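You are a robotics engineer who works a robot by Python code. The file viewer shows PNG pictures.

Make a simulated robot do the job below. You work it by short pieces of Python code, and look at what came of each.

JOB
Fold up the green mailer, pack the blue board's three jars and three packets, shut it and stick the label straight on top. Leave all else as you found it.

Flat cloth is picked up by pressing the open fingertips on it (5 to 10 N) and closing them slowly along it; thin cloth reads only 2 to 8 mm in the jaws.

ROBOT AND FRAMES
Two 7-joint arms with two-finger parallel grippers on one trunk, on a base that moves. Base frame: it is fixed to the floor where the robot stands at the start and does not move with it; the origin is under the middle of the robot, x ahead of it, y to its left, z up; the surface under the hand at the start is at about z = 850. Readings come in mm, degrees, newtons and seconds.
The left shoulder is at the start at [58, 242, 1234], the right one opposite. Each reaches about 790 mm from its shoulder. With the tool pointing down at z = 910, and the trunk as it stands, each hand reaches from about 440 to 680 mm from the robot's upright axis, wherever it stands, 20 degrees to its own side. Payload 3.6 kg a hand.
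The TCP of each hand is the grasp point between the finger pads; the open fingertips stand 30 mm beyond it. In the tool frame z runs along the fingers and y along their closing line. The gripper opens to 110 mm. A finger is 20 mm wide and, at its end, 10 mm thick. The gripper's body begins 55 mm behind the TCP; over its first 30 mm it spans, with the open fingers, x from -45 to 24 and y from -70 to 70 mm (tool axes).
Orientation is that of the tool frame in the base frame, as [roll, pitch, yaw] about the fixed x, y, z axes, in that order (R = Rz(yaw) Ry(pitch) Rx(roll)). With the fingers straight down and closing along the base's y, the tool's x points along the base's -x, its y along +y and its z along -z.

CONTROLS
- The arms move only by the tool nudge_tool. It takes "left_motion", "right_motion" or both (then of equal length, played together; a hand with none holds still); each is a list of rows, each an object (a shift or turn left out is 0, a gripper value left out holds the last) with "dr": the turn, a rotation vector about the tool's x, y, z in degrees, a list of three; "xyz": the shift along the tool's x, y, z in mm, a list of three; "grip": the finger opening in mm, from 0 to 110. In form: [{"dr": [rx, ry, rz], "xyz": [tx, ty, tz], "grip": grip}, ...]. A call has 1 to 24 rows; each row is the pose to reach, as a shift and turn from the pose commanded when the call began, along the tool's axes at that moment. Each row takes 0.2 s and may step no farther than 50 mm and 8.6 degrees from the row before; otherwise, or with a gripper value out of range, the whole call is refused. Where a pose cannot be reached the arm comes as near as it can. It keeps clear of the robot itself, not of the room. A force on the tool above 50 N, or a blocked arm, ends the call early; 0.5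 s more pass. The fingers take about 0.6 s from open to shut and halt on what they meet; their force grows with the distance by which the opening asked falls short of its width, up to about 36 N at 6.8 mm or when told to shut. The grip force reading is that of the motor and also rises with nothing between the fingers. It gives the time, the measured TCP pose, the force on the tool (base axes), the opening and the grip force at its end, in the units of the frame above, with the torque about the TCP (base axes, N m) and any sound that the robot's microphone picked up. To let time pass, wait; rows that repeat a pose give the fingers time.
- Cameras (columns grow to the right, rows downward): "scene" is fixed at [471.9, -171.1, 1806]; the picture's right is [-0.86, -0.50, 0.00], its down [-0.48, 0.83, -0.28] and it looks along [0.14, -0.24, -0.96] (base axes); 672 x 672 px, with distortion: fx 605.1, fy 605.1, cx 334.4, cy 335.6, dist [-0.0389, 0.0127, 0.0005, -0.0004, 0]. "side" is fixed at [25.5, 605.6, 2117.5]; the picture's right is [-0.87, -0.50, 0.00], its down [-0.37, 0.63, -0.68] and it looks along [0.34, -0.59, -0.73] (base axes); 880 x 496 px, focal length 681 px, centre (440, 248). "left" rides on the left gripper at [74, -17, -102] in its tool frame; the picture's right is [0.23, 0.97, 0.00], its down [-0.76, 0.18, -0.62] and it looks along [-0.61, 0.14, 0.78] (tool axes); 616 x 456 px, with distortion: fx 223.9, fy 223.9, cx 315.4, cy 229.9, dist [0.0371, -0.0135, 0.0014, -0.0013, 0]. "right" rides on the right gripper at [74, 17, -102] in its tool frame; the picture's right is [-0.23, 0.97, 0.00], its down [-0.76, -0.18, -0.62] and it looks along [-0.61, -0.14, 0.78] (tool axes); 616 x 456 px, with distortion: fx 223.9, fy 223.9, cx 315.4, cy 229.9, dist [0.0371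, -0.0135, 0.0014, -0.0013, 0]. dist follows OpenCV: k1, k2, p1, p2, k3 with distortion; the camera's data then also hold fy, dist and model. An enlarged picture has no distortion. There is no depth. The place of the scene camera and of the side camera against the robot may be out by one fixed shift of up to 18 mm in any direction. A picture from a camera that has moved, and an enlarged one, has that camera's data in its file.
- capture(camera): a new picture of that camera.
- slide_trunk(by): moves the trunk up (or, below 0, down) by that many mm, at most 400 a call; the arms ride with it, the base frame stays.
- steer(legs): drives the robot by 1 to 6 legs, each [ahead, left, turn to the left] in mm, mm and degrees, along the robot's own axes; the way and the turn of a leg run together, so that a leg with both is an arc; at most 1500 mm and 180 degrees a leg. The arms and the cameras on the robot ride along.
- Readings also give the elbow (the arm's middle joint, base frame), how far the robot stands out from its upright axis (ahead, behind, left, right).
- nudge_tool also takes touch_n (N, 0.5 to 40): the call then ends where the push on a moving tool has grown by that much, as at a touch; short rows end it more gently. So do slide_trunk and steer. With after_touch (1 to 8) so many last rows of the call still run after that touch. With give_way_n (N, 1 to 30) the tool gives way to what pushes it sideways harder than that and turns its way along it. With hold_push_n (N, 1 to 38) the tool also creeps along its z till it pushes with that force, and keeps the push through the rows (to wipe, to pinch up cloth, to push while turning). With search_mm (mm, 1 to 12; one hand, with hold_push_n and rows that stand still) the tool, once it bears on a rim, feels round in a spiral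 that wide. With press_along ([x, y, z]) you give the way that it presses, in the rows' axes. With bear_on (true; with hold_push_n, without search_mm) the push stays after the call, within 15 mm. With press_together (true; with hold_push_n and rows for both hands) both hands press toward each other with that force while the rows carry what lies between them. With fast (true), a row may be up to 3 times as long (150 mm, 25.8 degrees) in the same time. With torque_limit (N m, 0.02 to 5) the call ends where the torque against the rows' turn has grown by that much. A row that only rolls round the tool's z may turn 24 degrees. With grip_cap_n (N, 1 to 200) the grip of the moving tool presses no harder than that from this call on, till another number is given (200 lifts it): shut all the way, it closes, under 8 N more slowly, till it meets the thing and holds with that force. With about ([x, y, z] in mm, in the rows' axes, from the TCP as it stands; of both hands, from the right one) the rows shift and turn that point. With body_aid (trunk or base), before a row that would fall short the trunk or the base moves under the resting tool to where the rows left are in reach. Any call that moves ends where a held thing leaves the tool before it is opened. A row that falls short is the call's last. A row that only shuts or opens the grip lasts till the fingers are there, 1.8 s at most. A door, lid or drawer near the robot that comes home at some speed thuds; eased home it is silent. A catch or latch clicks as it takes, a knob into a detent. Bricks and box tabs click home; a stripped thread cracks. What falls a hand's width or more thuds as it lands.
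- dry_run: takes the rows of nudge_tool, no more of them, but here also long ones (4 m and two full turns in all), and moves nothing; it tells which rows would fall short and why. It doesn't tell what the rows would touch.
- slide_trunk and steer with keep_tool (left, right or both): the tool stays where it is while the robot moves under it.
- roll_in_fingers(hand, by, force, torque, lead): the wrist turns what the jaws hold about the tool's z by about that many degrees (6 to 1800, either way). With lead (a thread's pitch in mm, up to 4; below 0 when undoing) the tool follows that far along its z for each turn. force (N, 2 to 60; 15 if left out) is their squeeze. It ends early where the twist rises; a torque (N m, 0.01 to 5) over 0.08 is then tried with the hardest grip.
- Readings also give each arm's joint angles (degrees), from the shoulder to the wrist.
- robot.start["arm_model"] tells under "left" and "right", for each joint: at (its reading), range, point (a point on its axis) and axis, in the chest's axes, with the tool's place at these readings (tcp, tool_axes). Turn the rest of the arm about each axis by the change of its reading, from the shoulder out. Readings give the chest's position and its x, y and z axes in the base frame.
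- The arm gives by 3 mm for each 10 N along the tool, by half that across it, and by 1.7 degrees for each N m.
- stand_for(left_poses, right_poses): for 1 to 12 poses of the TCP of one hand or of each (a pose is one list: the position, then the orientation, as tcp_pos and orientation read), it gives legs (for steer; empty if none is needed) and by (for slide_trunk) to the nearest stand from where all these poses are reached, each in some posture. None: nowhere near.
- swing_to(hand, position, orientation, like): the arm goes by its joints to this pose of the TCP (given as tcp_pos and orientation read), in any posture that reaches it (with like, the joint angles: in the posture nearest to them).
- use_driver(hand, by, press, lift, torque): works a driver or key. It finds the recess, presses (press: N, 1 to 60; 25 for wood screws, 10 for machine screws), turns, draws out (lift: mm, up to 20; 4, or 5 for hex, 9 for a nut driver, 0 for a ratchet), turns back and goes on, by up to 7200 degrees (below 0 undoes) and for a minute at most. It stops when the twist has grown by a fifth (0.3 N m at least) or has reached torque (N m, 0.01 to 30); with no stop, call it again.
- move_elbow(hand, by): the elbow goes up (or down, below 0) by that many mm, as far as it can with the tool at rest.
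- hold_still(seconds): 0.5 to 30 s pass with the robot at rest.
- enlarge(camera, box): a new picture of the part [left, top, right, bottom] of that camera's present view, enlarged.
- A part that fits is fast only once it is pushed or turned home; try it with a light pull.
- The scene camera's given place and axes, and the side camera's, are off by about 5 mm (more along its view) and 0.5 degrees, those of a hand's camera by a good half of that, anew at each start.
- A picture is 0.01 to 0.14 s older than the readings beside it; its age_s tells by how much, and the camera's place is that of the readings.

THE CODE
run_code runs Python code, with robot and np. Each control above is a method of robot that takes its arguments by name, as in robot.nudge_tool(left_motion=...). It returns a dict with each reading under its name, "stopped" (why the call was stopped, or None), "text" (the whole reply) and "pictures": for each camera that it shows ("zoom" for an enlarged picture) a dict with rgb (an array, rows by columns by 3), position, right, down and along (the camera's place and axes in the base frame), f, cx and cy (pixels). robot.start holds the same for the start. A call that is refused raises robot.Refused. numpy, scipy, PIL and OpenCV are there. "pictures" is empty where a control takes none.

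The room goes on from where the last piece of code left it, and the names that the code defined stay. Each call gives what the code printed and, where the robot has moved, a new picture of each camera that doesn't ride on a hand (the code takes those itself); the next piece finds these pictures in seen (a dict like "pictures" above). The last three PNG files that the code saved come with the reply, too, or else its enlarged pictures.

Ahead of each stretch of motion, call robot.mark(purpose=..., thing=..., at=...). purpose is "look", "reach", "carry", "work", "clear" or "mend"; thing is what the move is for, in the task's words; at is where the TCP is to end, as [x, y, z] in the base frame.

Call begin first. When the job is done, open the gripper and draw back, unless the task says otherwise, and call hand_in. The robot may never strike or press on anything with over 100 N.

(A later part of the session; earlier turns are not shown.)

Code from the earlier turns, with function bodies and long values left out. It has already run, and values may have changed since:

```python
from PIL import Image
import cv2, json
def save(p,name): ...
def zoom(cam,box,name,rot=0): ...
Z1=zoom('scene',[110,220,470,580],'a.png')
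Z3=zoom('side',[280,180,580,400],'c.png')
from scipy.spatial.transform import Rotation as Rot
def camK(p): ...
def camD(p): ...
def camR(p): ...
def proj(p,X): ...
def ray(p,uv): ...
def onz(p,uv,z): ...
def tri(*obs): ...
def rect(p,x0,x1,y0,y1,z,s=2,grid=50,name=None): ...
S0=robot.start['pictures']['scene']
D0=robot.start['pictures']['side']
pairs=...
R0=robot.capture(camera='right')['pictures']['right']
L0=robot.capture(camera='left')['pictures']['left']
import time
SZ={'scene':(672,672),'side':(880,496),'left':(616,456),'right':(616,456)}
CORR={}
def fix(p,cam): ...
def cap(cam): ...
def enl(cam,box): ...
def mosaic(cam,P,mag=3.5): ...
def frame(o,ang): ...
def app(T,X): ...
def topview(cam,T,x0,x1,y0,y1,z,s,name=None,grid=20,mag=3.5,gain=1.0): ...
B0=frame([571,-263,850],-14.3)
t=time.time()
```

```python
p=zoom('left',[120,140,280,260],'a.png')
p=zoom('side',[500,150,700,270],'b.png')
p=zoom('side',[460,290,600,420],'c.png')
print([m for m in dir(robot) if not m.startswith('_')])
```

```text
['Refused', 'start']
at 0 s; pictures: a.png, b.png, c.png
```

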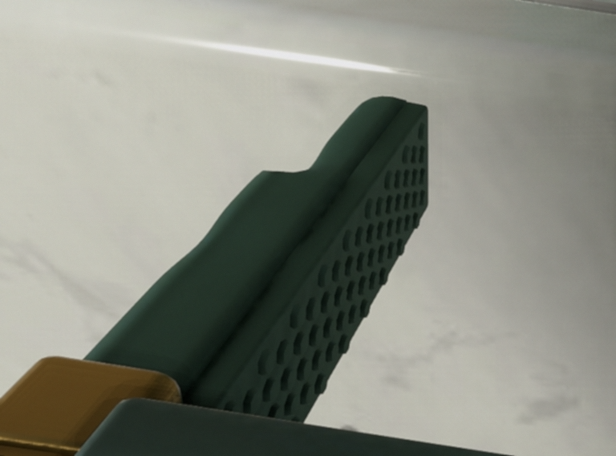

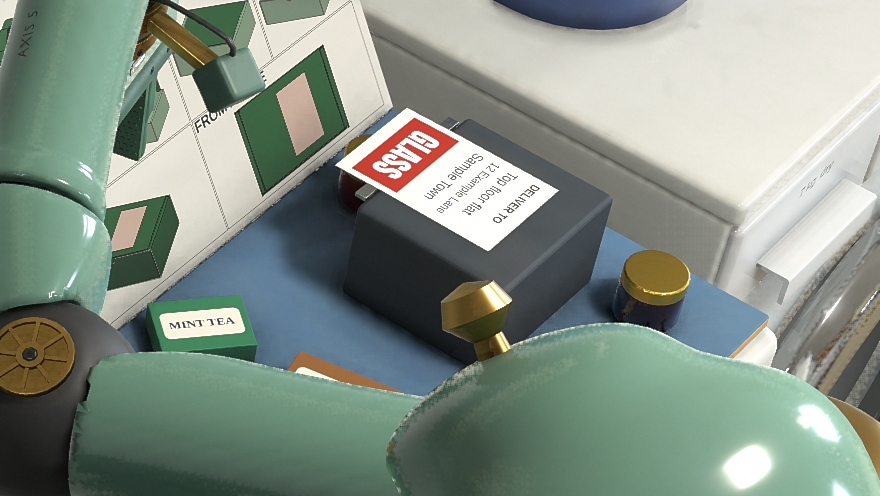

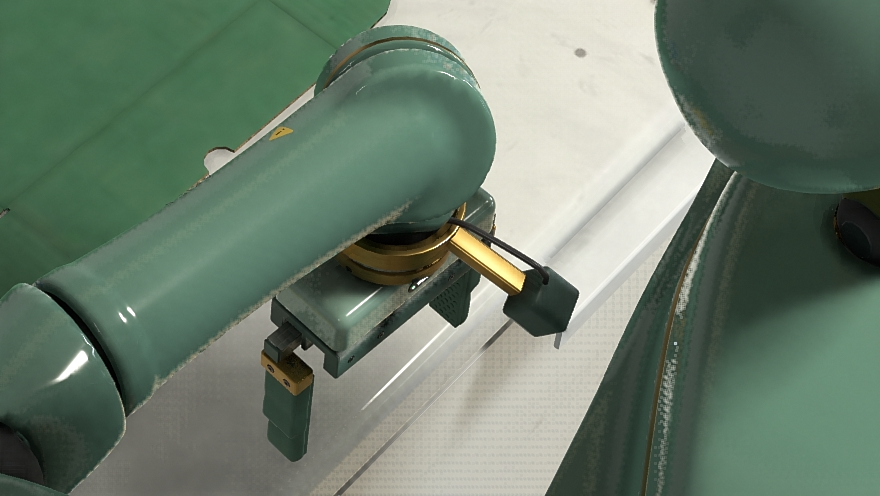

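```python
def Tpose(pos,rpy):
    T=np.eye(4);T[:3,:3]=Rot.from_euler('xyz',rpy,degrees=True).as_matrix();T[:3,3]=pos;return T
ST=dict(robot.start)
def Tm(h,r=None):
    r=r or ST; return Tpose(r[h+'_tcp_pos'],r[h+'_orientation'])
def planeview(cam,T,x0,x1,y0,y1,s,name,mag=4,gain=1.8,grid=10):
    return topview(cam,T,x0,x1,y0,y1,0,s,name,grid,mag,gain)
# plane x=+10 of the tool: view axes: X'=tool z, Y'=tool y
for h,n in (('left','a.png'),('right','b.png')):
    T=Tm(h)@np.array([[0,0,-1,10],[0,1,0,0],[1,0,0,0],[0,0,0,1.]])
    planeview(h,T,-70,45,-100,100,6,n,mag=2.5)
```

```text
at 0 s; pictures: a.png, b.png
```

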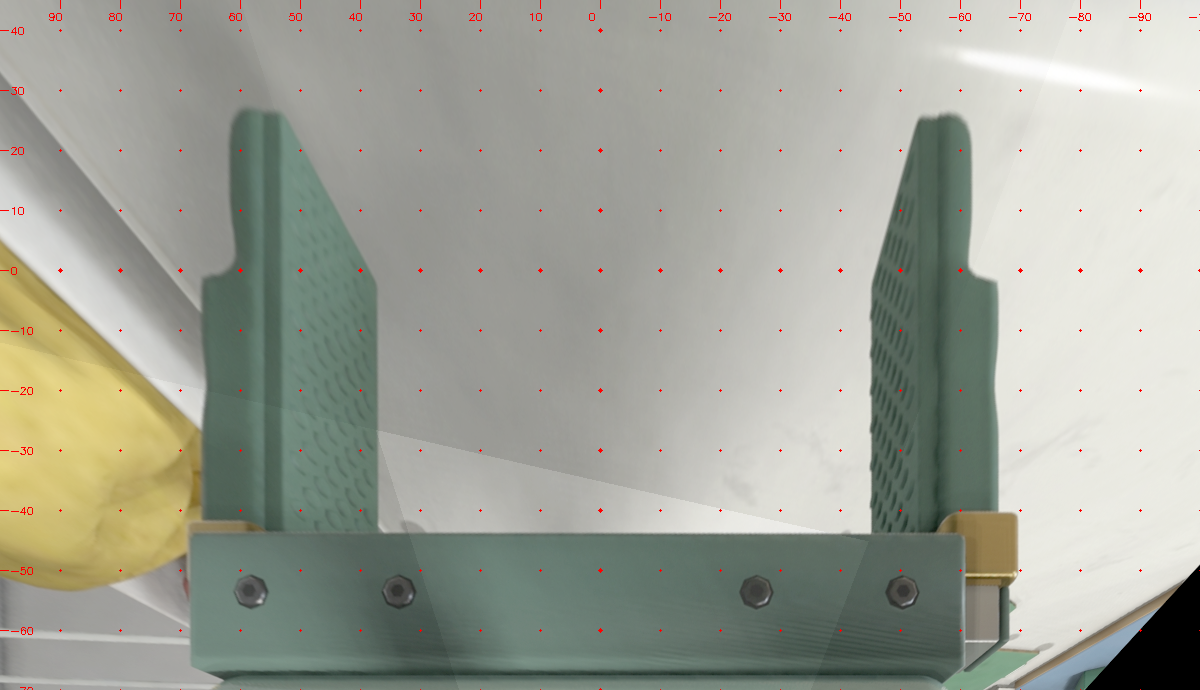

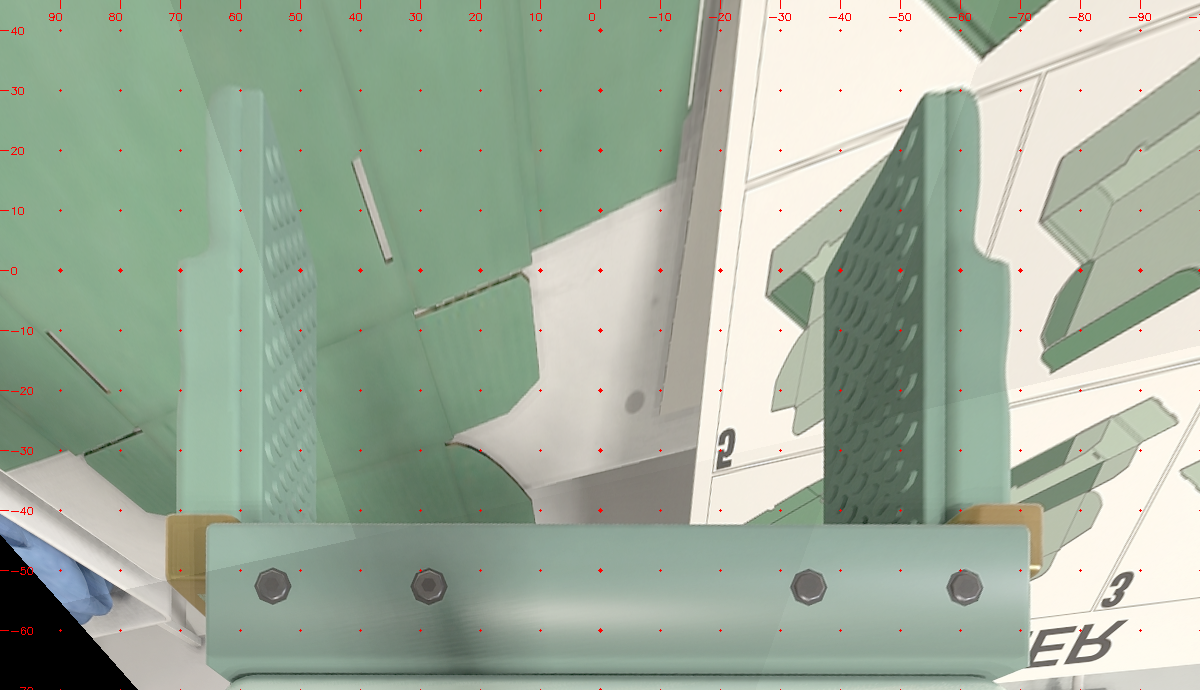

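```python
from scipy.optimize import least_squares
RAW={'scene':S0,'side':D0,'right':R0,'left':L0}
OBS=[]  # (cam, rawpos, rawR, normalized xy, key or known point, sigma_rad)
def addX(cam,raw,Xapp,key,sig=0.0008,used=None):
    pp=used or raw
    c=camR(pp)@(np.asarray(Xapp)-np.array(pp['position'])); OBS.append((cam,np.array(raw['position'],float),camR(raw),c[:2]/c[2],key,sig))
pts={'right':(250,{'sBL':(451,517),'sFL':(449.5,712.5),'sBR':(997,523),'sFR':(994.5,718),'spot':(1340,239),'eBR':(1182,313),'iR':(1365,454),'iL':(85,441),'notch':(721,946),'fwl':(439,968),'ss':(1356,357)}),
'scene':(380,{'sBL':(493.5,854.5),'sFL':(490,1049.5),'sBR':(1039,862.5),'sFR':(1036,1058.5),'spot':(1385,575),'eBR':(1226,653),'iR':(1410,795),'iL':(128,777),'notch':(759,1284),'fwl':(476,1305),'ss':(1400,695),'lidL':(367.5,303),'lidR':(1185,314),'tkL':(514,237),'tkR':(1040,243)}),
'side':(380,{'sBL':(460.5,885.5),'sFL':(460,1079.5),'sBR':(1005,890.5),'sFR':(1004,1085),'spot':(1341,608),'eBR':(1187,682),'iL':(94,810),'notch':(730,1312),'ss':(1358,725),'lidL':(328.5,340),'lidR':(1141,347),'tkL':(474,273),'tkR':(997,278)})}
for cam,(x1,d) in pts.items():
    for k,(c,r) in d.items(): addX(cam,RAW[cam],app(B0,[x1-r/2.5,290-c/2.5,2]),k,0.0015 if cam=='right' else 0.0006)
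# finger points seen on plane x=+10 (pixel in the rectified pictures) -> true tool coords
fp={'left':[((280,113),(10,55,30)),((920,118),(10,-55,30)),((377,282),(-10,55,30)),((872,283),(-10,-55,30))],
    'right':[((262,90),(10,55,30)),((925,93),(10,-55,30)),((316,264),(-10,55,30)),((825,272),(-10,-55,30))]}
for h,l in fp.items():
    for (c,r),X in l: addX(h,RAW[h],app(Tm(h),[10,100-c/6,45-r/6]),tuple(app(Tm(h),X)),0.004)
ZPRI={k:(852,2.0) for k in ['sBL','sFL','sBR','sFR']}
def BA(verbose=True):
    cams=['scene','side','left','right']
    keys=sorted({o[4] for o in OBS if isinstance(o[4],str)})
    def init(k):
        A=np.zeros((3,3));b=np.zeros(3)
        for o in OBS:
            if o[4]==k:
                d=o[2].T@np.r_[o[3],1];d/=np.linalg.norm(d);M=np.eye(3)-np.outer(d,d);A+=M;b+=M@o[1]
        return np.linalg.solve(A,b)
    x0=np.r_[np.zeros(27),np.concatenate([init(k) for k in keys])]
    def corr(x,i):
        dt=x[6*i+3:6*i+6].copy()
        if i<2: dt=dt+camR(RAW[cams[i]])@x[24:27]
        return Rot.from_rotvec(x[6*i:6*i+3],degrees=True).as_matrix(),dt
    def res(x):
        C=[corr(x,i) for i in range(4)]; out=[]
        for cam,pos,R,n,k,s in OBS:
            dR,dt=C[cams.index(cam)]
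            X=x[27+3*keys.index(k):][:3] if isinstance(k,str) else np.array(k)
            c=dR@(R@(X-pos)-dt); out+=list((c[:2]/c[2]-n)/s)
        for i in range(4):
            out+=list(x[6*i:6*i+3]/(0.4 if i<2 else 0.25))+list(x[6*i+3:6*i+6]/(np.array([4,4,8.]) if i<2 else np.array([2,2,3.])))
        out+=list(x[24:27]/9)
        for k,(z,s) in ZPRI.items():
            if k in keys: out.append((x[27+3*keys.index(k)+2]-z)/s)
        return np.array(out)
    s=least_squares(res,x0,loss='soft_l1',f_scale=2); x=s.x
    for i,c in enumerate(cams):
        CORR[c]=corr(x,i)
        if verbose: print(c,np.round(x[6*i:6*i+3],2).tolist(),CORR[c][1])
    r=res(x)[:2*len(OBS)].reshape(-1,2)
    if verbose: print('common',x[24:27],'rms',r.std(),'worst',[(OBS[i][0],OBS[i][4],r[i]) for i in np.argsort(-np.abs(r).max(1))[:3]])
    return {k:x[27+3*i:30+3*i] for i,k in enumerate(keys)}
P=BA()
for k,v in P.items(): print(k,v)
c=(P['sBL']+P['sFL']+P['sBR']+P['sFR'])/4; d=P['sBL']+P['sFL']-P['sBR']-P['sFR']
print(c,np.degrees(np.arctan2(-d[0],d[1])),np.linalg.norm(d)/2)
```

```text
scene [0.35, 0.34, 0.21] [-10.4   0.6  -0.3]
side [-0.27, 0.12, -0.24] [-10.8  -0.3   2.9]
left [-0.0, 0.02, -0.04] [ 0.  -1.  -1.7]
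right [0.02, 0.05, -0.03] [-0.6  0.5  0.5]
common [ 8.5  4.6 -0.5] rms 0.3910688718751112 worst [('right', (np.float64(473.7), np.float64(-402.2), np.float64(1059.0)), array([0.4, 2.1])), ('left', (np.float64(253.2693129454428), np.float64(-138.14450170342877), np.float64(931.6786310153929)), array([ 0.5, -1.3])), ('right', (np.float64(453.7), np.float64(-512.1999999999999), np.float64(1059.0)), array([-0. , -1.2]))]
eBR [ 647.7 -472.1  851.5]
fwl [ 467.5 -118.3  850.8]
iL [706.6 -34.2 851.7]
iR [ 574.7 -529.2  851.9]
lidL [ 867.5 -173.3  850.8]
lidR [ 783.4 -489.3  850.5]
notch [ 448.  -230.3  851.2]
sBL [ 640.7 -168.8  852. ]
sBR [ 584.5 -379.6  851.8]
sFL [ 565.3 -148.6  851.9]
sFR [ 508.9 -359.4  852.1]
spot [ 662.8 -541.8  849.1]
ss [ 614.8 -536.   849.5]
tkL [ 878.7 -236.6  851.1]
tkR [ 825.  -440.   850.6]
[ 574.9 -264.1  851.9] -14.946440545341744 218.1392820637042
at 0 s; pictures: none, as the robot has not moved
```

```python
F=frame([574.9,-264.1,849.5],-14.3)   # table frame
Fi=np.linalg.inv(F)
def rectT(p,T,x0,x1,y0,y1,z,s,name=None,grid=50,gain=1):
    xs=np.arange(x1,x0,-1/s); ys=np.arange(y1,y0,-1/s)
    X,Y=np.meshgrid(xs,ys,indexing='ij')
    uv=proj(p,app(T,np.stack([X,Y,np.full_like(X,z)],-1))).astype(np.float32)
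    im=cv2.remap(p['rgb'],uv[...,0],uv[...,1],cv2.INTER_CUBIC)
    if gain!=1: im=np.clip(255*(im/255.)**(1/gain),0,255).astype(np.uint8)
    if grid:
        for x in range(int(np.ceil(x0/grid))*grid,int(x1),grid):
            r=int(round((x1-x)*s)); cv2.putText(im,str(x),(2,r+4),0,0.35,(255,0,0),1)
            for y in range(int(np.ceil(y0/grid))*grid,int(y1),grid):
                cv2.circle(im,(int(round((y1-y)*s)),r),1 if (x and y) else 2,(255,0,0),-1)
        for y in range(int(np.ceil(y0/grid))*grid,int(y1),grid):
            c=int(round((y1-y)*s)); cv2.putText(im,str(y),(c-12,12),0,0.35,(255,0,0),1)
    if name: Image.fromarray(im).save(name)
    return im
S=cap('scene');D=cap('side');L=cap('left')
rectT(S,F,-500,420,-720,520,0,1.1,'a.png')
rectT(L,F,-600,0,-300,600,0,1.2,'b.png')
im=Image.fromarray(D['rgb']).resize((1760,992),Image.BICUBIC); im.save('c.png')
```

```text
at 0 s; pictures: a.png, b.png, c.png
```

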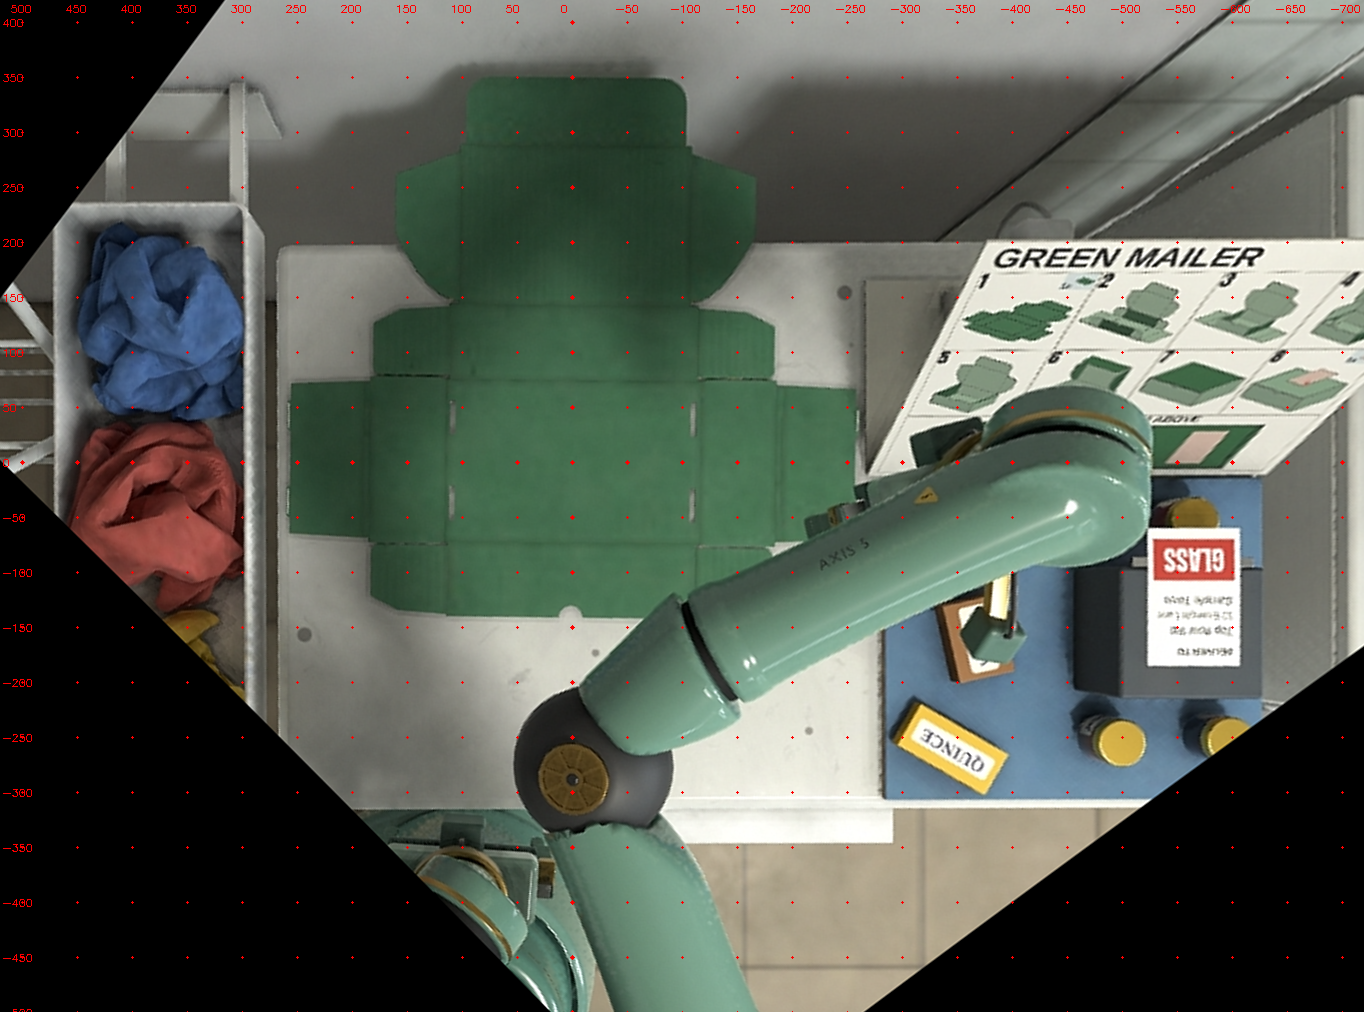

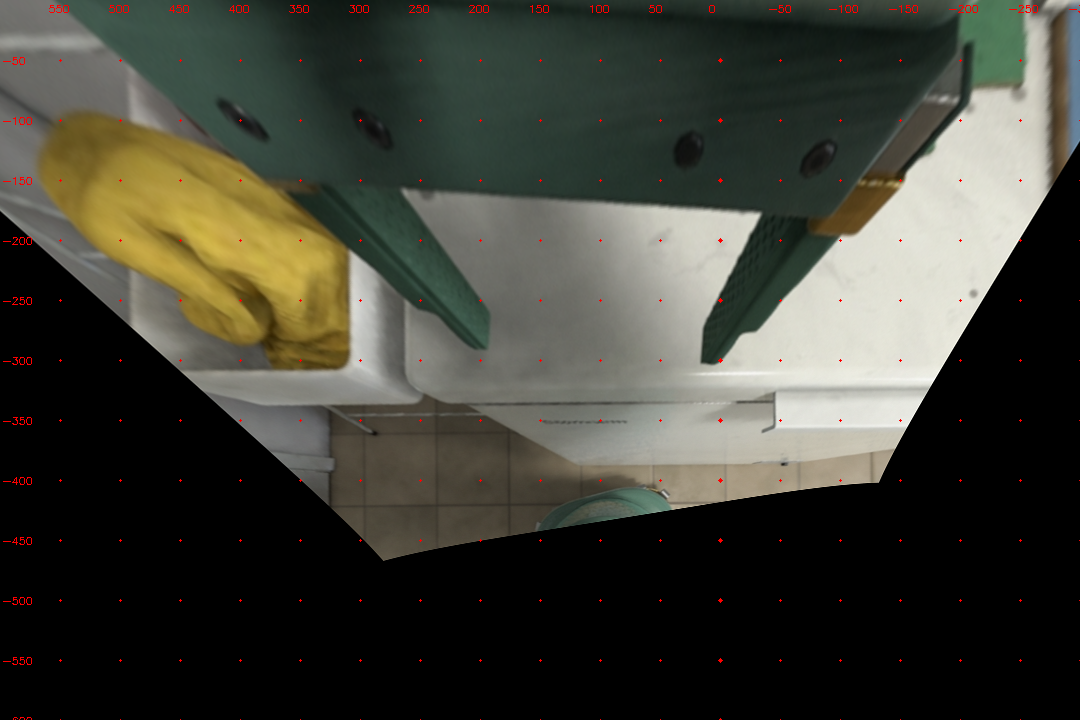

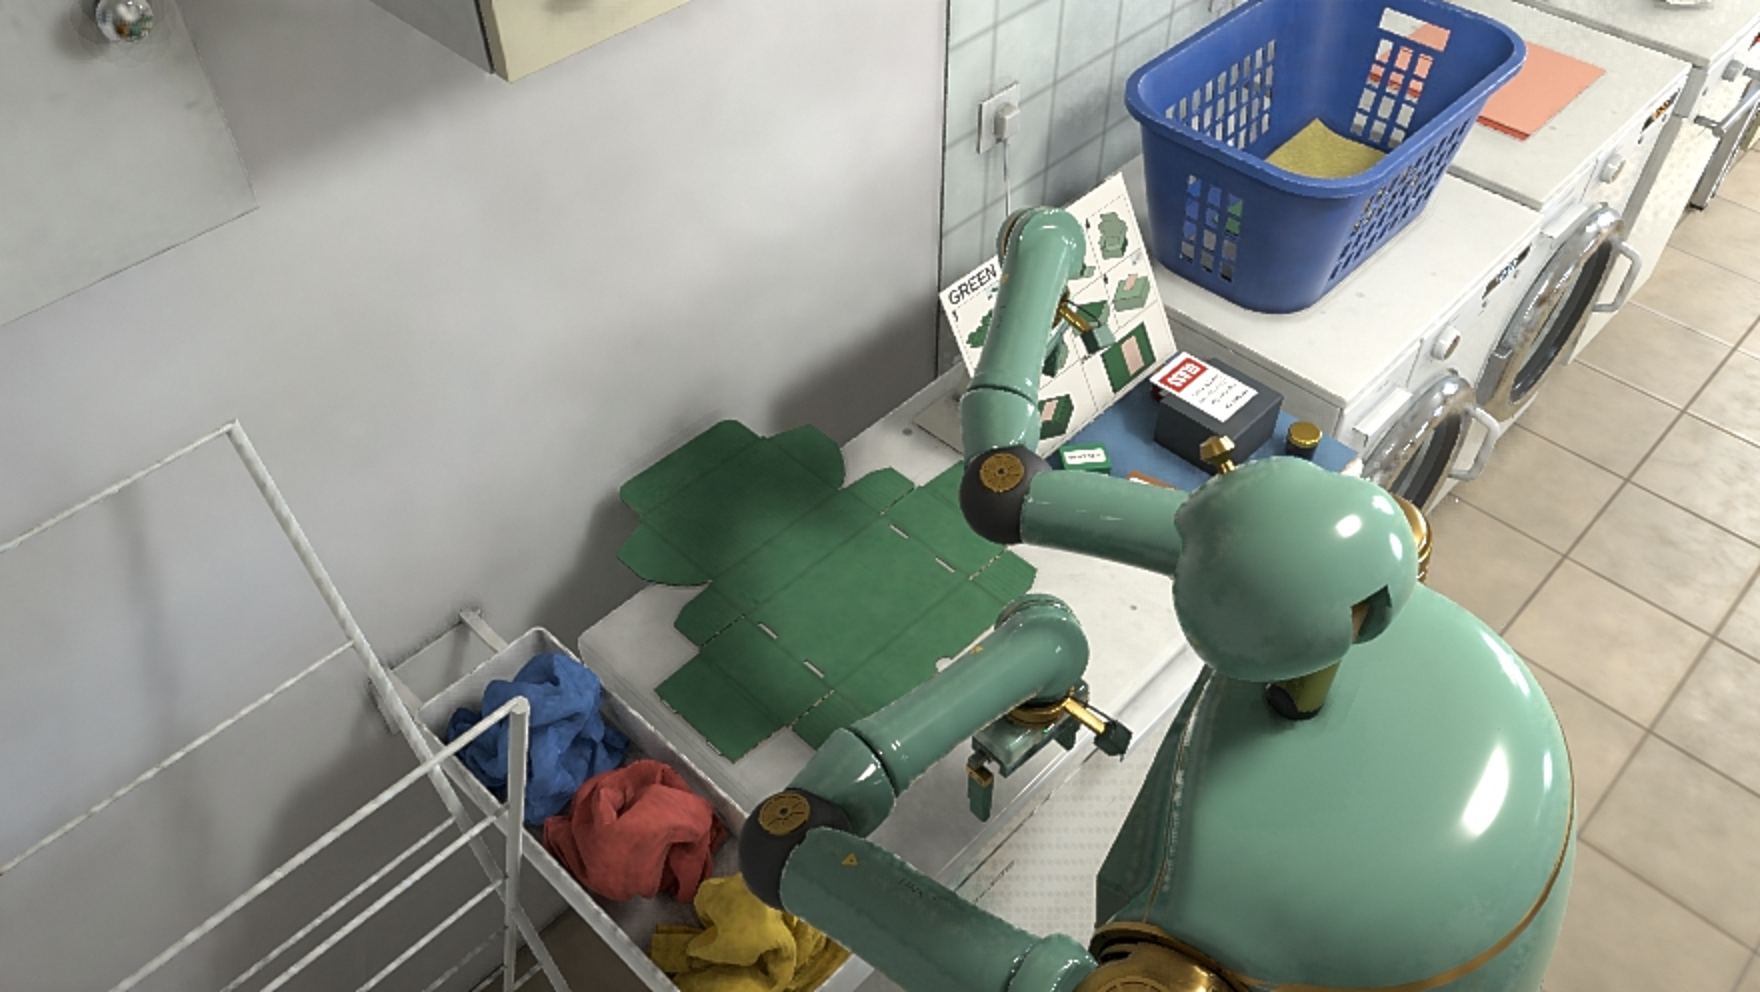

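```python
def toF(X): return app(Fi,X)
for n,a,b in [('bin far right corner',(80,448),(271,315)),('card top left',(390,186),(470,148)),('card top right',(559,31),(559,87)),('rack foot',(37,401),(234,307))]:
    X,e=tri((S,a),(D,b)); print(n,toF(X),e)
print('robot axis',toF([-1.2,1.1,0]))
# base front / freezer bottom seen by left cam
for uv in [(340,45),(290,47),(420,10),(262,25)]:
    print(uv,toF(onz(L,uv,0)),toF(onz(L,uv,150)))
def pose6(T): return list(np.round(T[:3,3],1))+list(np.round(Rot.from_matrix(T[:3,:3]).as_euler('xyz',degrees=True),2))
def ori(zdir,xhint):
    z=np.array(zdir,float);z/=np.linalg.norm(z);x=np.array(xhint,float);x-=z*(x@z);x/=np.linalg.norm(x)
    return np.array([x,np.cross(z,x),z]).T
def TT(p,R,fr=None):
    T=np.eye(4);T[:3,:3]=R;T[:3,3]=p;return (F if fr is None else fr)@T
Rr=ori([0,0,-1],[0,-1,0]); Rr2=ori([0,0,-1],[0,1,0])
hold=ori([np.sin(.6),0,-np.cos(.6)],[-1,0,0])
for uu in (100,140,180):
  for R_ in (Rr,Rr2):
    r=robot.stand_for(left_poses=[[float(v) for v in pose6(TT([uu-350,50,30],hold))]],right_poses=[[float(v) for v in pose6(TT([uu,-50,30],R_))]])
    print(uu,r['text'])
zoom('side',[0,180,330,496],'a.png')
zoom('scene',[0,380,200,672],'b.png')
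zoom('left',[420,100,616,400],'c.png')
```

```text
bin far right corner [227.3 294.7   7.9] [1.6, 1.6]
card top left [ 123.7 -269.7  232. ] [0.2, 0.2]
card top right [ 121.6 -621.4  239.2] [2.7, 2.7]
rack foot [373.7 316.9 -71.5] [0.2, 0.2]
robot axis [-623.8  114.7 -849.5]
(340, 45) [-430.3  170.4 -849.5] [-426.9  158.2 -699.5]
(290, 47) [-396.1   -8.3 -849.5] [-397.5    4.7 -699.5]
(420, 10) [-560.1  416.4 -849.5] [-538.4  369.6 -699.5]
(262, 25) [-439.  -109.  -849.5] [-434.3  -81.8 -699.5]
100 legs: [[0.0, -75.0, 0.0], [0.0, 0.0, 30.0]]
by: 0.0
100 legs: [[0.0, -75.0, 0.0], [0.0, 0.0, 30.0]]
by: 0.0
140 legs: [[0.0, -150.0, 0.0], [0.0, 0.0, 30.0]]
by: -100.0
140 legs: [[0.0, -150.0, 0.0], [0.0, 0.0, 30.0]]
by: -100.0
180 legs: [[-75.0, -225.0, 0.0], [0.0, 0.0, 30.0]]
by: -300.0
180 legs: [[-75.0, -225.0, 0.0], [0.0, 0.0, 30.0]]
by: -300.0
at 0 s; pictures: scene, side, a.png, b.png, c.png
```

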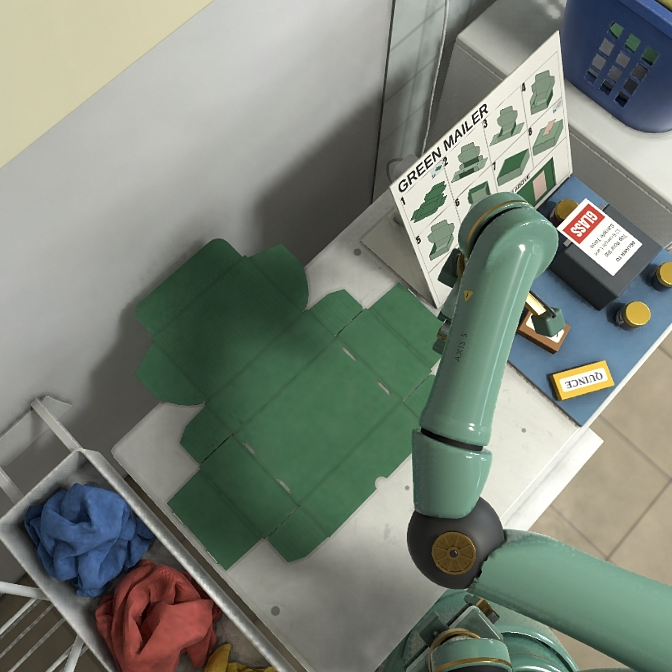

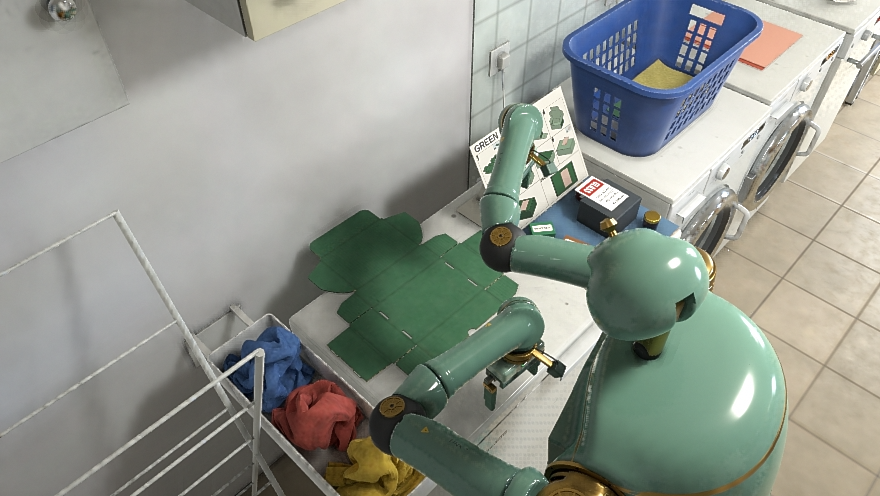

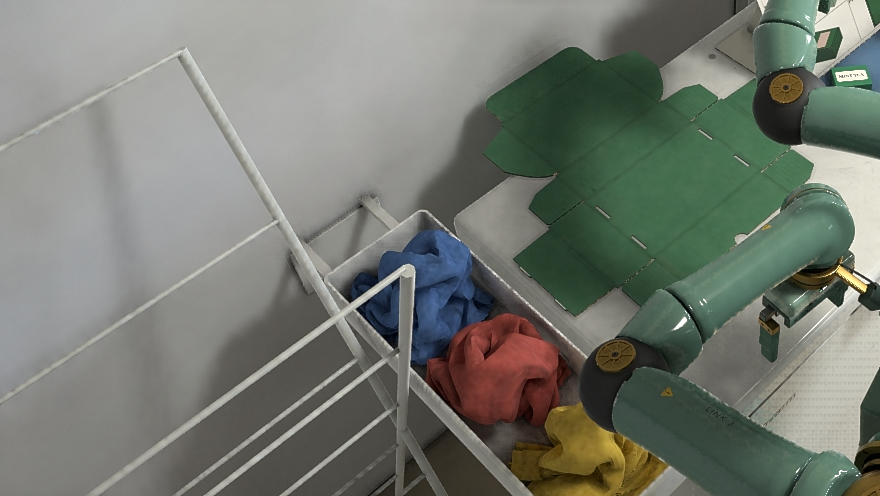

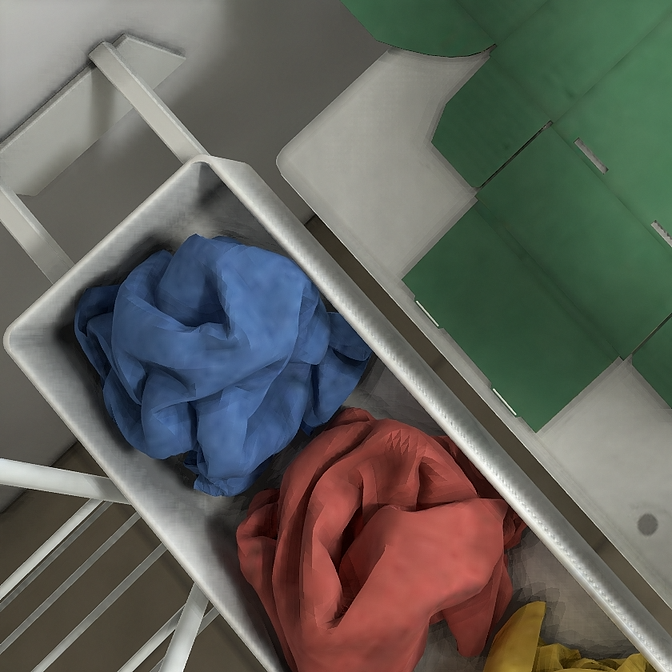

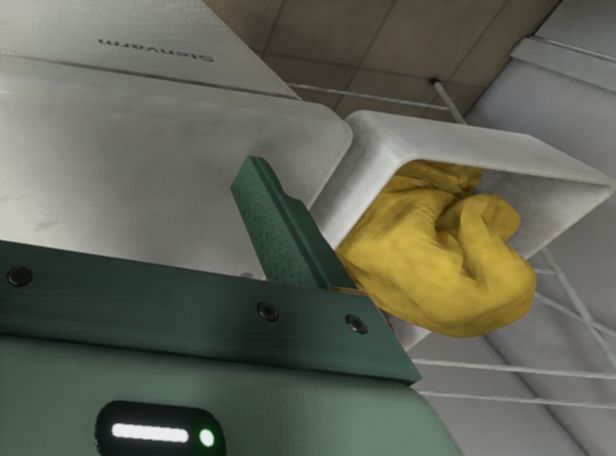

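```python
from scipy.spatial.transform import Slerp
AM=robot.start['arm_model']
def fk(h,q,full=False):
    m=AM[h]; T=np.eye(4); pts=[]; axs=[]
    for i in range(7):
        a=np.array(m['axis'][i]);a=a/np.linalg.norm(a);p=np.array(m['point'][i])
        pts.append(app(T,p)); axs.append(T[:3,:3]@a)
        R=Rot.from_rotvec(a*np.radians(q[i]-m['at'][i])).as_matrix()
        M=np.eye(4);M[:3,:3]=R;M[:3,3]=p-R@p;T=T@M
    T0=np.eye(4);T0[:3,:3]=Rot.from_matrix(np.array(m['tool_axes']).T).as_matrix();T0[:3,3]=m['tcp']
    return (T@T0,np.array(pts),np.array(axs)) if full else T@T0
def chest(r=None):
    r=r or ST;T=np.eye(4);T[:3,:3]=Rot.from_matrix(np.array(r['chest axes']).T).as_matrix();T[:3,3]=r['chest position'];return T
def ik(h,Tb,q0,C=None,it=80,center=0.02):
    C=chest() if C is None else C; Tc=np.linalg.inv(C)@Tb; q=np.array(q0,float); rg=np.array(AM[h]['range'])
    for k in range(it):
        T,p,a=fk(h,q,True)
        e=np.r_[Tc[:3,3]-T[:3,3],200*Rot.from_matrix(Tc[:3,:3]@T[:3,:3].T).as_rotvec()]
        if np.linalg.norm(e)<0.2: break
        J=np.vstack([np.cross(a,T[:3,3]-p).T,200*a.T])
        mid=rg.mean(1);half=(rg[:,1]-rg[:,0])/2; s=(q-mid)/half
        w=1/(1+ 4*np.abs(s)**6/np.maximum(1-np.abs(s),0.02))
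        Jw=J*w; e2=e*min(1,60/np.linalg.norm(e))
        dq=Jw.T@np.linalg.solve(Jw@J.T+25*np.eye(6),e2)
        q=np.clip(q+np.degrees(dq),rg[:,0]+1,rg[:,1]-1)
    return q,float(np.linalg.norm(e))
for h in('left','right'): print((chest()@fk(h,ST[h+'_joint angles']))[:3,3],ST[h+'_tcp_pos'])
CMD={h:Tm(h) for h in('left','right')}
def rows_of(T0,Ts,grips=None):
    out=[];Ti=np.linalg.inv(T0)
    for i,T in enumerate(Ts):
        d=Ti@T; r={'xyz':[round(float(v),2) for v in d[:3,3]],'dr':[round(float(v),3) for v in Rot.from_matrix(d[:3,:3]).as_rotvec(degrees=True)]}
        if grips is not None and grips[i] is not None: r['grip']=round(float(np.clip(grips[i],0,110)),1)
        out.append(r)
    return out
r=robot.dry_run(right_motion=rows_of(CMD['right'],[TT([-50,-100,150],Rr),TT([60,-50,30],Rr)]))
print(r.keys()); print(r['text'])
r=robot.dry_run(left_motion=rows_of(CMD['left'],[TT([-200,50,80],hold),TT([-30,50,30],hold)]))
print(r['text'])
print(toF(ST['left_tcp_pos']),toF(ST['right_tcp_pos']),(Fi@Tm('left'))[:3,:3].T,(Fi@Tm('right'))[:3,:3].T)
```

```text
[279.1 -88.4 961.7] [280.0, -89.0, 961.6]
[ 464.4 -456.9 1089.8] [463.7, -457.2, 1089.0]
dict_keys(['stopped', 'text', 'every row is in reach', 'pictures'])
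every row is in reach
left hand would fall short: row 2 (row 2: joint 2 at its end (1 is at the shoulder); short by 47.0 mm and 0.0 degrees; the last pose is in reach with the trunk moved by -300.0 mm; with body_aid the robot looks for a place from which the rows are in reach)
[-329.    96.8  112.1] [ -60.1 -214.6  239.5] [[-1.   0.1 -0. ]
 [ 0.1  1.  -0. ]
 [ 0.  -0.  -1. ]] [[-1.  -0.2  0. ]
 [-0.2  1.   0. ]
 [-0.   0.  -1. ]]
at 0 s; pictures: scene, side
```

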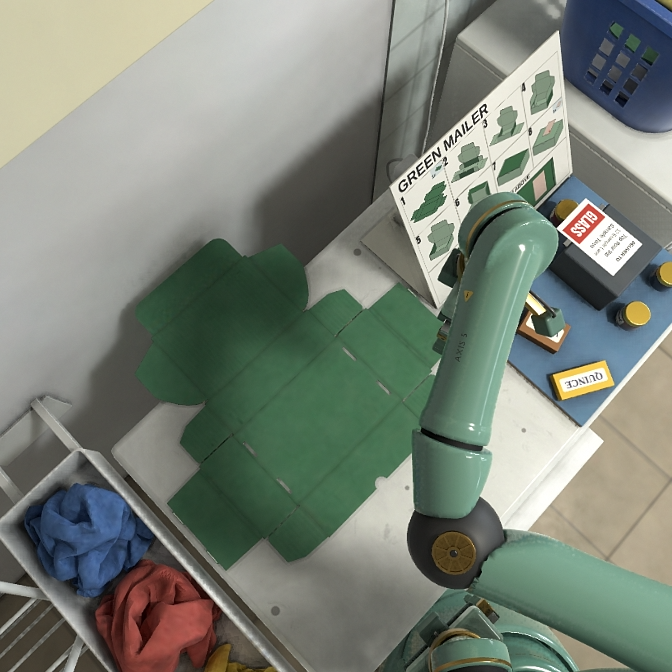

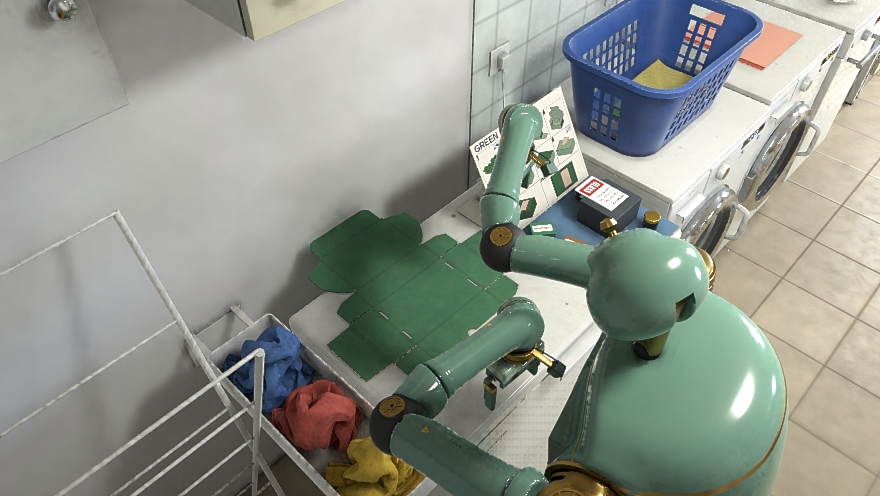

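```python
def basepose(r=None):
    r=r or ST; x,y,a=r['robot x, y, heading']; return frame([x,y,0],a)
C_rel=np.linalg.inv(basepose())@chest()
def chest_at(u,v,hd,dz=0):
    p=app(F,[u,v,0]); B=frame([p[0],p[1],dz],hd-14.3); return B@C_rel
def tilt(deg,az,xhint):
    # top of the hand leans by deg toward azimuth az (0=+u, 90=+v, 180=robot)
    t,a=np.radians(deg),np.radians(az)
    return ori([-np.sin(t)*np.cos(a),-np.sin(t)*np.sin(a),-np.cos(t)],xhint)
def tipT(p,R,fr=None,off=(0,0,30)):
    return TT(np.array(p,float)-R@np.array(off,float),R,fr)
def ikpath(h,Ts,C,q=None,show=True):
    q=np.array(ST[h+'_joint angles'] if q is None else q); Tp=C@fk(h,q); out=[]
    for T in Ts:
        n=8; sl=Slerp([0,1],Rot.from_matrix([Tp[:3,:3],T[:3,:3]]))
        for k in range(1,n+1):
            M=np.eye(4);M[:3,:3]=sl(k/n).as_matrix();M[:3,3]=Tp[:3,3]+(T[:3,3]-Tp[:3,3])*k/n
            q,e=ik(h,M,q,C,it=25 if k<n else 80)
        Tp=T; _,p,_=fk(h,q,True); out.append((q,e))
        if show: print('  ',h,'e=%.1f'%e,np.round(q).astype(int),'elbow',toF(app(C,p[3])).round(),'d=%.0f'%np.linalg.norm(p[5]-p[1]))
    return out
c=-215
hold=tilt(35,180,[-1,0,0]); Ry=ori([0,0,-1],[-1,0,0])
for st in [(-595,40,10,0),(-595,20,15,0),(-595,60,5,0),(-595,0,0,0)]:
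    C=chest_at(*st); print(st)
    ikpath('left',[tipT([-30,40,2],hold),tipT([c-30,40,2],hold),tipT([c,60,2],tilt(25,90,[-1,0,0])),tipT([c,201,0],Ry)],C)
    ikpath('right',[tipT([c+293,-60,0],Rr),tipT([c+73,-60,240],Rr),tipT([c-56,-60,180],Rr),tipT([c-86,-60,0],Rr),tipT([c,-201,0],Ry),tipT([c,-90,10],Ry)],C)
```

```text
(-595, 40, 10, 0)
   left e=0.0 [ 67  -5 -90  68  52 -81  96] elbow [-303.  283.  237.] d=531
   left e=0.0 [  47    6  -92  113   50 -125  129] elbow [-379.  327.  147.] d=382
   left e=0.0 [ 58  19 -79 100  89 -84  88] elbow [-355.  406.  201.] d=430
   left e=0.0 [  69   29  -89  106   96 -103  100] elbow [-348.  456.  256.] d=409
   right e=3.6 [77 -7 54 11 99 92 70] elbow [-198. -122.  300.] d=603
   right e=140.3 [157 -22 146 118  35  68  44] elbow [-348.  -58.  631.] d=361
   right e=189.7 [165 -22 146 143  61  53  24] elbow [-383.  -65.  652.] d=247
   right e=249.3 [122 -22 146 143 126  49 -24] elbow [-239.  -38.  492.] d=247
   right e=27.5 [113 -22 146 126  99  47  75] elbow [-226.  -36.  449.] d=323
   right e=175.3 [122 -22 146 131 100  42  91] elbow [-240.  -38.  494.] d=303
(-595, 20, 15, 0)
   left e=0.0 [ 67  -8 -89  64  51 -78  90] elbow [-325.  269.  236.] d=539
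   left e=0.0 [  48    6  -93  113   48 -120  123] elbow [-402.  326.  150.] d=382
   left e=0.0 [ 58  16 -78  97  92 -86  83] elbow [-380.  391.  200.] d=443
   left e=0.0 [  70   25  -88  102   97 -103   94] elbow [-374.  440.  254.] d=425
   right e=0.0 [ 69 -10  46  33 103 104  59] elbow [-207.  -89.  261.] d=592
   right e=285.6 [ 76 -22  42 131  -5 163 -38] elbow [-224.  -27.  302.] d=304
   right e=291.1 [ 32 -22  -7 143 -23 163 -40] elbow [-357.  -42.  139.] d=249
   right e=9.1 [-12 -22 -10 137  78 163  20] elbow [-566.  -97.  103.] d=275
   right e=35.3 [ 14 -22  34 130  75 163  71] elbow [-437.  -83.   96.] d=306
   right e=58.2 [  7 -22   9 128  71 163  92] elbow [-469.  -80.   95.] d=318
(-595, 60, 5, 0)
   left e=0.0 [ 68  -1 -91  71  53 -84 102] elbow [-280.  295.  239.] d=522
   left e=0.0 [  46    6  -91  112   52 -130  135] elbow [-360.  327.  143.] d=383
   left e=0.0 [ 58  22 -79 104  86 -82  94] elbow [-329.  419.  204.] d=418
   left e=0.0 [  69   32  -90  110   96 -102  105] elbow [-321.  468.  259.] d=394
   right e=16.0 [80 -8 81  4 74 85 74] elbow [-213. -135.  303.] d=602
   right e=171.4 [102 -10 146   3 -50 163  21] elbow [-207. -110.  395.] d=601
   right e=194.3 [164 -22 146 143  61  54  20] elbow [-389.  -62.  650.] d=247
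   right e=254.6 [123 -22 146 143 125  48 -25] elbow [-248.  -49.  496.] d=247
   right e=37.9 [114 -22 146 122  94  45  78] elbow [-235.  -48.  453.] d=341
   right e=187.2 [123 -22 146 129  97  41  92] elbow [-249.  -49.  497.] d=313
(-595, 0, 0, 0)
   left e=0.0 [ 68  16 -90  87  54 -86 106] elbow [-265.  302.  241.] d=476
   left e=0.0 [  44   21  -89  125   51 -131  137] elbow [-352.  327.  147.] d=330
   left e=0.0 [ 62  40 -85 113  87 -72  91] elbow [-322.  419.  242.] d=381
   left e=0.0 [ 71  49 -93 117  94 -94  99] elbow [-332.  457.  287.] d=364
   right e=66.1 [ 81 -20  94  10  62  78  79] elbow [-243. -160.  303.] d=603
   right e=138.9 [100 -21 146   3 -43 163  36] elbow [-237. -143.  379.] d=601
   right e=249.8 [ 91 -22 146   3 -55 163  29] elbow [-242. -139.  333.] d=601
   right e=306.8 [ 46 -22 146   3 -64 161  58] elbow [-365. -140.  142.] d=601
   right e=272.9 [ 57   3 146   3 -25 146 136] elbow [-308. -276.  171.] d=601
   right e=245.1 [ 59 -16 146   3 -36 144 153] elbow [-305. -173.  182.] d=601
at 0 s; pictures: none, as the robot has not moved
```

```python
I4=np.eye(4)
for x in (620,650,680,710,740,780,820):
    T=TT([x,-240,880],ori([0,0,-1],[0,-1,0]),I4)
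    r=robot.dry_run(right_motion=rows_of(CMD['right'],[T])); print(x,r['text'])
```

```text
620 every row is in reach
650 right hand would fall short: row 1 (row 1: the arm is stretched; short by 15.0 mm and 4.0 degrees; the last pose is in reach with the trunk moved by -150.0 mm; with body_aid the robot looks for a place from which the rows are in reach)
680 right hand would fall short: row 1 (row 1: the arm is stretched; short by 56.0 mm and 13.0 degrees; the last pose is in reach with the trunk moved by -200.0 mm; with body_aid the robot looks for a place from which the rows are in reach)
710 right hand would fall short: row 1 (row 1: the arm is stretched; short by 97.0 mm and 22.0 degrees; the last pose is in reach with the trunk moved by -150.0 mm; with body_aid the robot looks for a place from which the rows are in reach)
740 right hand would fall short: row 1 (row 1: the arm is stretched; short by 132.0 mm and 29.0 degrees; the last pose is in reach with the trunk moved by -250.0 mm; with body_aid the robot looks for a place from which the rows are in reach)
780 right hand would fall short: row 1 (row 1: the arm is stretched; short by 177.0 mm and 37.0 degrees; no clear posture reaches the last pose from here; it does with the base 100.0 mm ahead and 0.0 to the left and the trunk moved by -300.0; with body_aid the robot looks for a place from which the rows are in reach)
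820 right hand would fall short: row 1 (row 1: the arm is stretched; short by 220.0 mm and 43.0 degrees; no clear posture reaches the last pose from here; it does with the base 100.0 mm ahead and 0.0 to the left and the trunk moved by -300.0; with body_aid the robot looks for a place from which the rows are in reach)
at 0 s; pictures: scene, side
```

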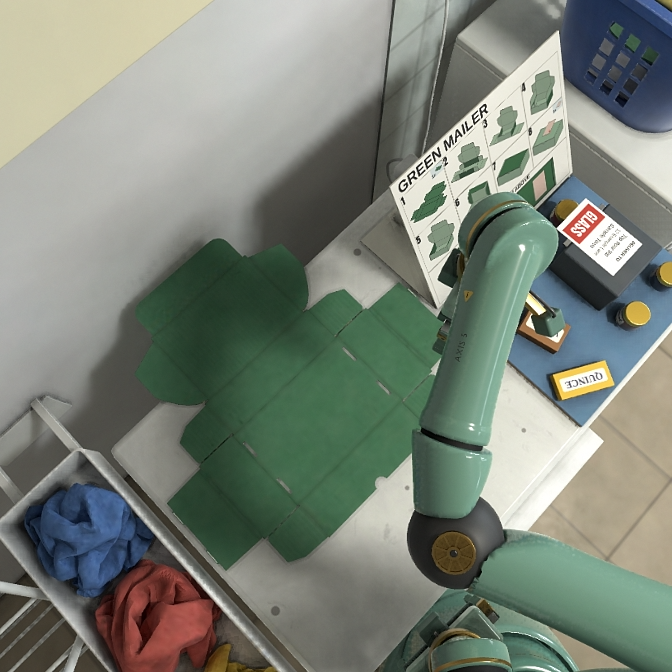

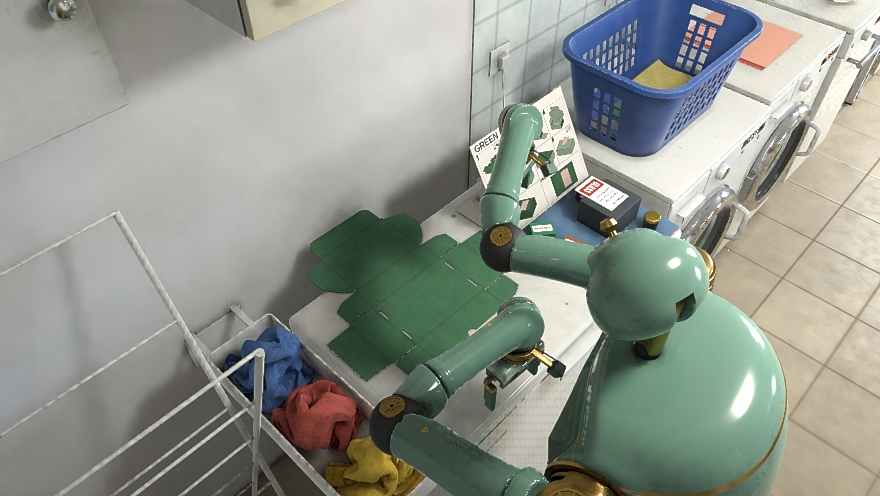

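```python
from scipy.interpolate import PchipInterpolator
GR={'left':110.,'right':110.}
def angle(A,B): return np.degrees(np.linalg.norm(Rot.from_matrix(A[:3,:3].T@B[:3,:3]).as_rotvec()))
def dense(h,wps,step=40,astep=7.5,T0=None,g0=None):
    Ts=[CMD[h] if T0 is None else T0]; gs=[GR[h] if g0 is None else g0]
    for w in wps:
        if isinstance(w,tuple): Ts.append(w[0]); gs.append(gs[-1] if w[1] is None else w[1])
        else: Ts.append(w); gs.append(gs[-1])
    t=[0]
    for a,b,ga,gb in zip(Ts,Ts[1:],gs,gs[1:]): t.append(t[-1]+max(np.linalg.norm(a[:3,3]-b[:3,3])/step,angle(a,b)/astep,abs(ga-gb)/30,1e-3))
    t=np.array(t); Pf=np.array([toF(T[:3,3]) for T in Ts])
    pos=PchipInterpolator(t,Pf) ; sl=Slerp(t,Rot.from_matrix([T[:3,:3] for T in Ts]))
    def f(s):
        tt=np.clip(s*t[-1],0,t[-1]); M=np.eye(4);M[:3,:3]=sl(tt).as_matrix();M[:3,3]=app(F,pos(tt)); return M,float(np.interp(tt,t,gs))
    return f,t[-1]
def okstep(T0,Ts):
    for a,b in zip([T0]+Ts,Ts):
        if np.linalg.norm(a[:3,3]-b[:3,3])>49 or angle(a,b)>8.4: return False
    return True
def plan(step=40,astep=7.5,n=None,**hw):
    fs={h:dense(h,w,step,astep) for h,w in hw.items()}
    n=n or int(np.ceil(max(v[1] for v in fs.values())-1e-6))
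    while True:
        out={h:[v[0]((k+1)/n) for k in range(n)] for h,v in fs.items()}
        if all(okstep(CMD[h],[a for a,b in o]) for h,o in out.items()): return out
        n+=1
def upd(r):
    global ST
    ST={**ST,**{k:v for k,v in r.items() if k not in('pictures',)}}
def fF(h,r=None): return Fi[:3,:3]@np.array((r or ST)[h+'_contact_force'])
def resync(h):
    T=Tm(h); f=T[:3,:3].T@np.array(ST[h+'_contact_force'])
    if np.linalg.norm(f)>1.5: T[:3,3]-=T[:3,:3]@(f*np.array([.15,.15,.3]))
    CMD[h]=T
def rep(hs=('left','right')):
    for h in hs:
        T=Fi@Tm(h); print('%s tip'%h[0].upper(),app(T,[0,0,30]),'z',np.round(T[:3,2],2).tolist(),'x',np.round(T[:3,0],2).tolist(),'F',fF(h),'w %.1f g %.1f'%(ST[h+'_width'],ST[h+'_gripper_force']),'err',Fi[:3,:3]@(Tm(h)[:3,3]-CMD[h][:3,3]),'%.1fdeg'%angle(Tm(h),CMD[h]),'q',np.round(ST[h+'_joint angles']).astype(int),'elb',toF(ST[h+'_elbow']).round())
KNOWN=set(robot.start.keys())
def extra(r):
    e={k:v for k,v in r.items() if k not in KNOWN}
    ls=[l for l in r['text'].split('\n') if l.split(':')[0] not in KNOWN]
    if r.get('stopped') or ls: print('  >>',r.get('stopped'),'|',' ; '.join(ls))
def dry(p):
    n=len(next(iter(p.values()))); idx=sorted(set(np.linspace(0,n-1,min(n,24)).round().astype(int)))
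    r=robot.dry_run(**{h+'_motion':rows_of(CMD[h],[o[i][0] for i in idx],[o[i][1] for i in idx]) for h,o in p.items()}); print('dry(%d rows):'%n,r['text']); return r
def run(p,quiet=False,**kw):
    n=len(next(iter(p.values()))); k=int(np.ceil(n/24)); cuts=np.linspace(0,n,k+1).round().astype(int)
    for a,b in zip(cuts,cuts[1:]):
        args={}
        for h,o in p.items():
            gs=[];g=GR[h]
            for T,gg in o[a:b]:
                gs.append(gg if gg is not None and abs(gg-g)>0.05 else None); g=g if gg is None else gg
            args[h+'_motion']=rows_of(CMD[h],[x[0] for x in o[a:b]],gs)
        r=robot.nudge_tool(**args,**kw); upd(r); extra(r)
        for h,o in p.items():
            if o[b-1][1] is not None: GR[h]=o[b-1][1]
            if r.get('stopped') or 'hold_push_n' in kw or 'give_way_n' in kw: resync(h)
            else: CMD[h]=o[b-1][0]
        if r.get('stopped'): break
    if not quiet: rep(p.keys())
    return r
def mark(purpose,thing,T): robot.mark(purpose=purpose,thing=thing,at=[float(v) for v in (T[:3,3] if np.ndim(T)==2 else T)])
def stand(): 
    x,y,a=ST['robot x, y, heading']; return np.r_[toF([x,y,0])[:2],a+14.3]
def legto(u,v,hd):
    B=basepose(); p=app(np.linalg.inv(B),app(F,[u,v,0])); return [round(float(p[0]),1),round(float(p[1]),1),round(float(hd-stand()[2]),1)]
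hold=tilt(33,180,[-1,0,0])
mark('reach','green mailer',tipT([-30,35,3],hold))
r=robot.steer(legs=[[5,-92,0]]); upd(r); extra(r)
for h in CMD: resync(h)
print(stand(),toF(ST['chest position'])); rep()
```

```text
[-593.9   25.1   14.2] [-556.    33.3  387.5]
L tip [-301.2    8.    80. ] z [-0.0, -0.0, -1.0] x [-1.0, 0.07, 0.0] F [-0.7 -0.2  0. ] w 110.1 g 0.0 err [0. 0. 0.] 0.0deg q [  82   -4  -95  106  111 -110  129] elb [-295.  300.  306.]
R tip [ -31.5 -302.8  208.8] z [-0.0, 0.0, -1.0] x [-0.97, -0.25, 0.0] F [0.  0.  0.4] w 110.1 g 0.1 err [0. 0. 0.] 0.0deg q [ 88 -13  71  91  47 137  53] elb [-193.  -75.  350.]
at 2 s; pictures: scene, side
```

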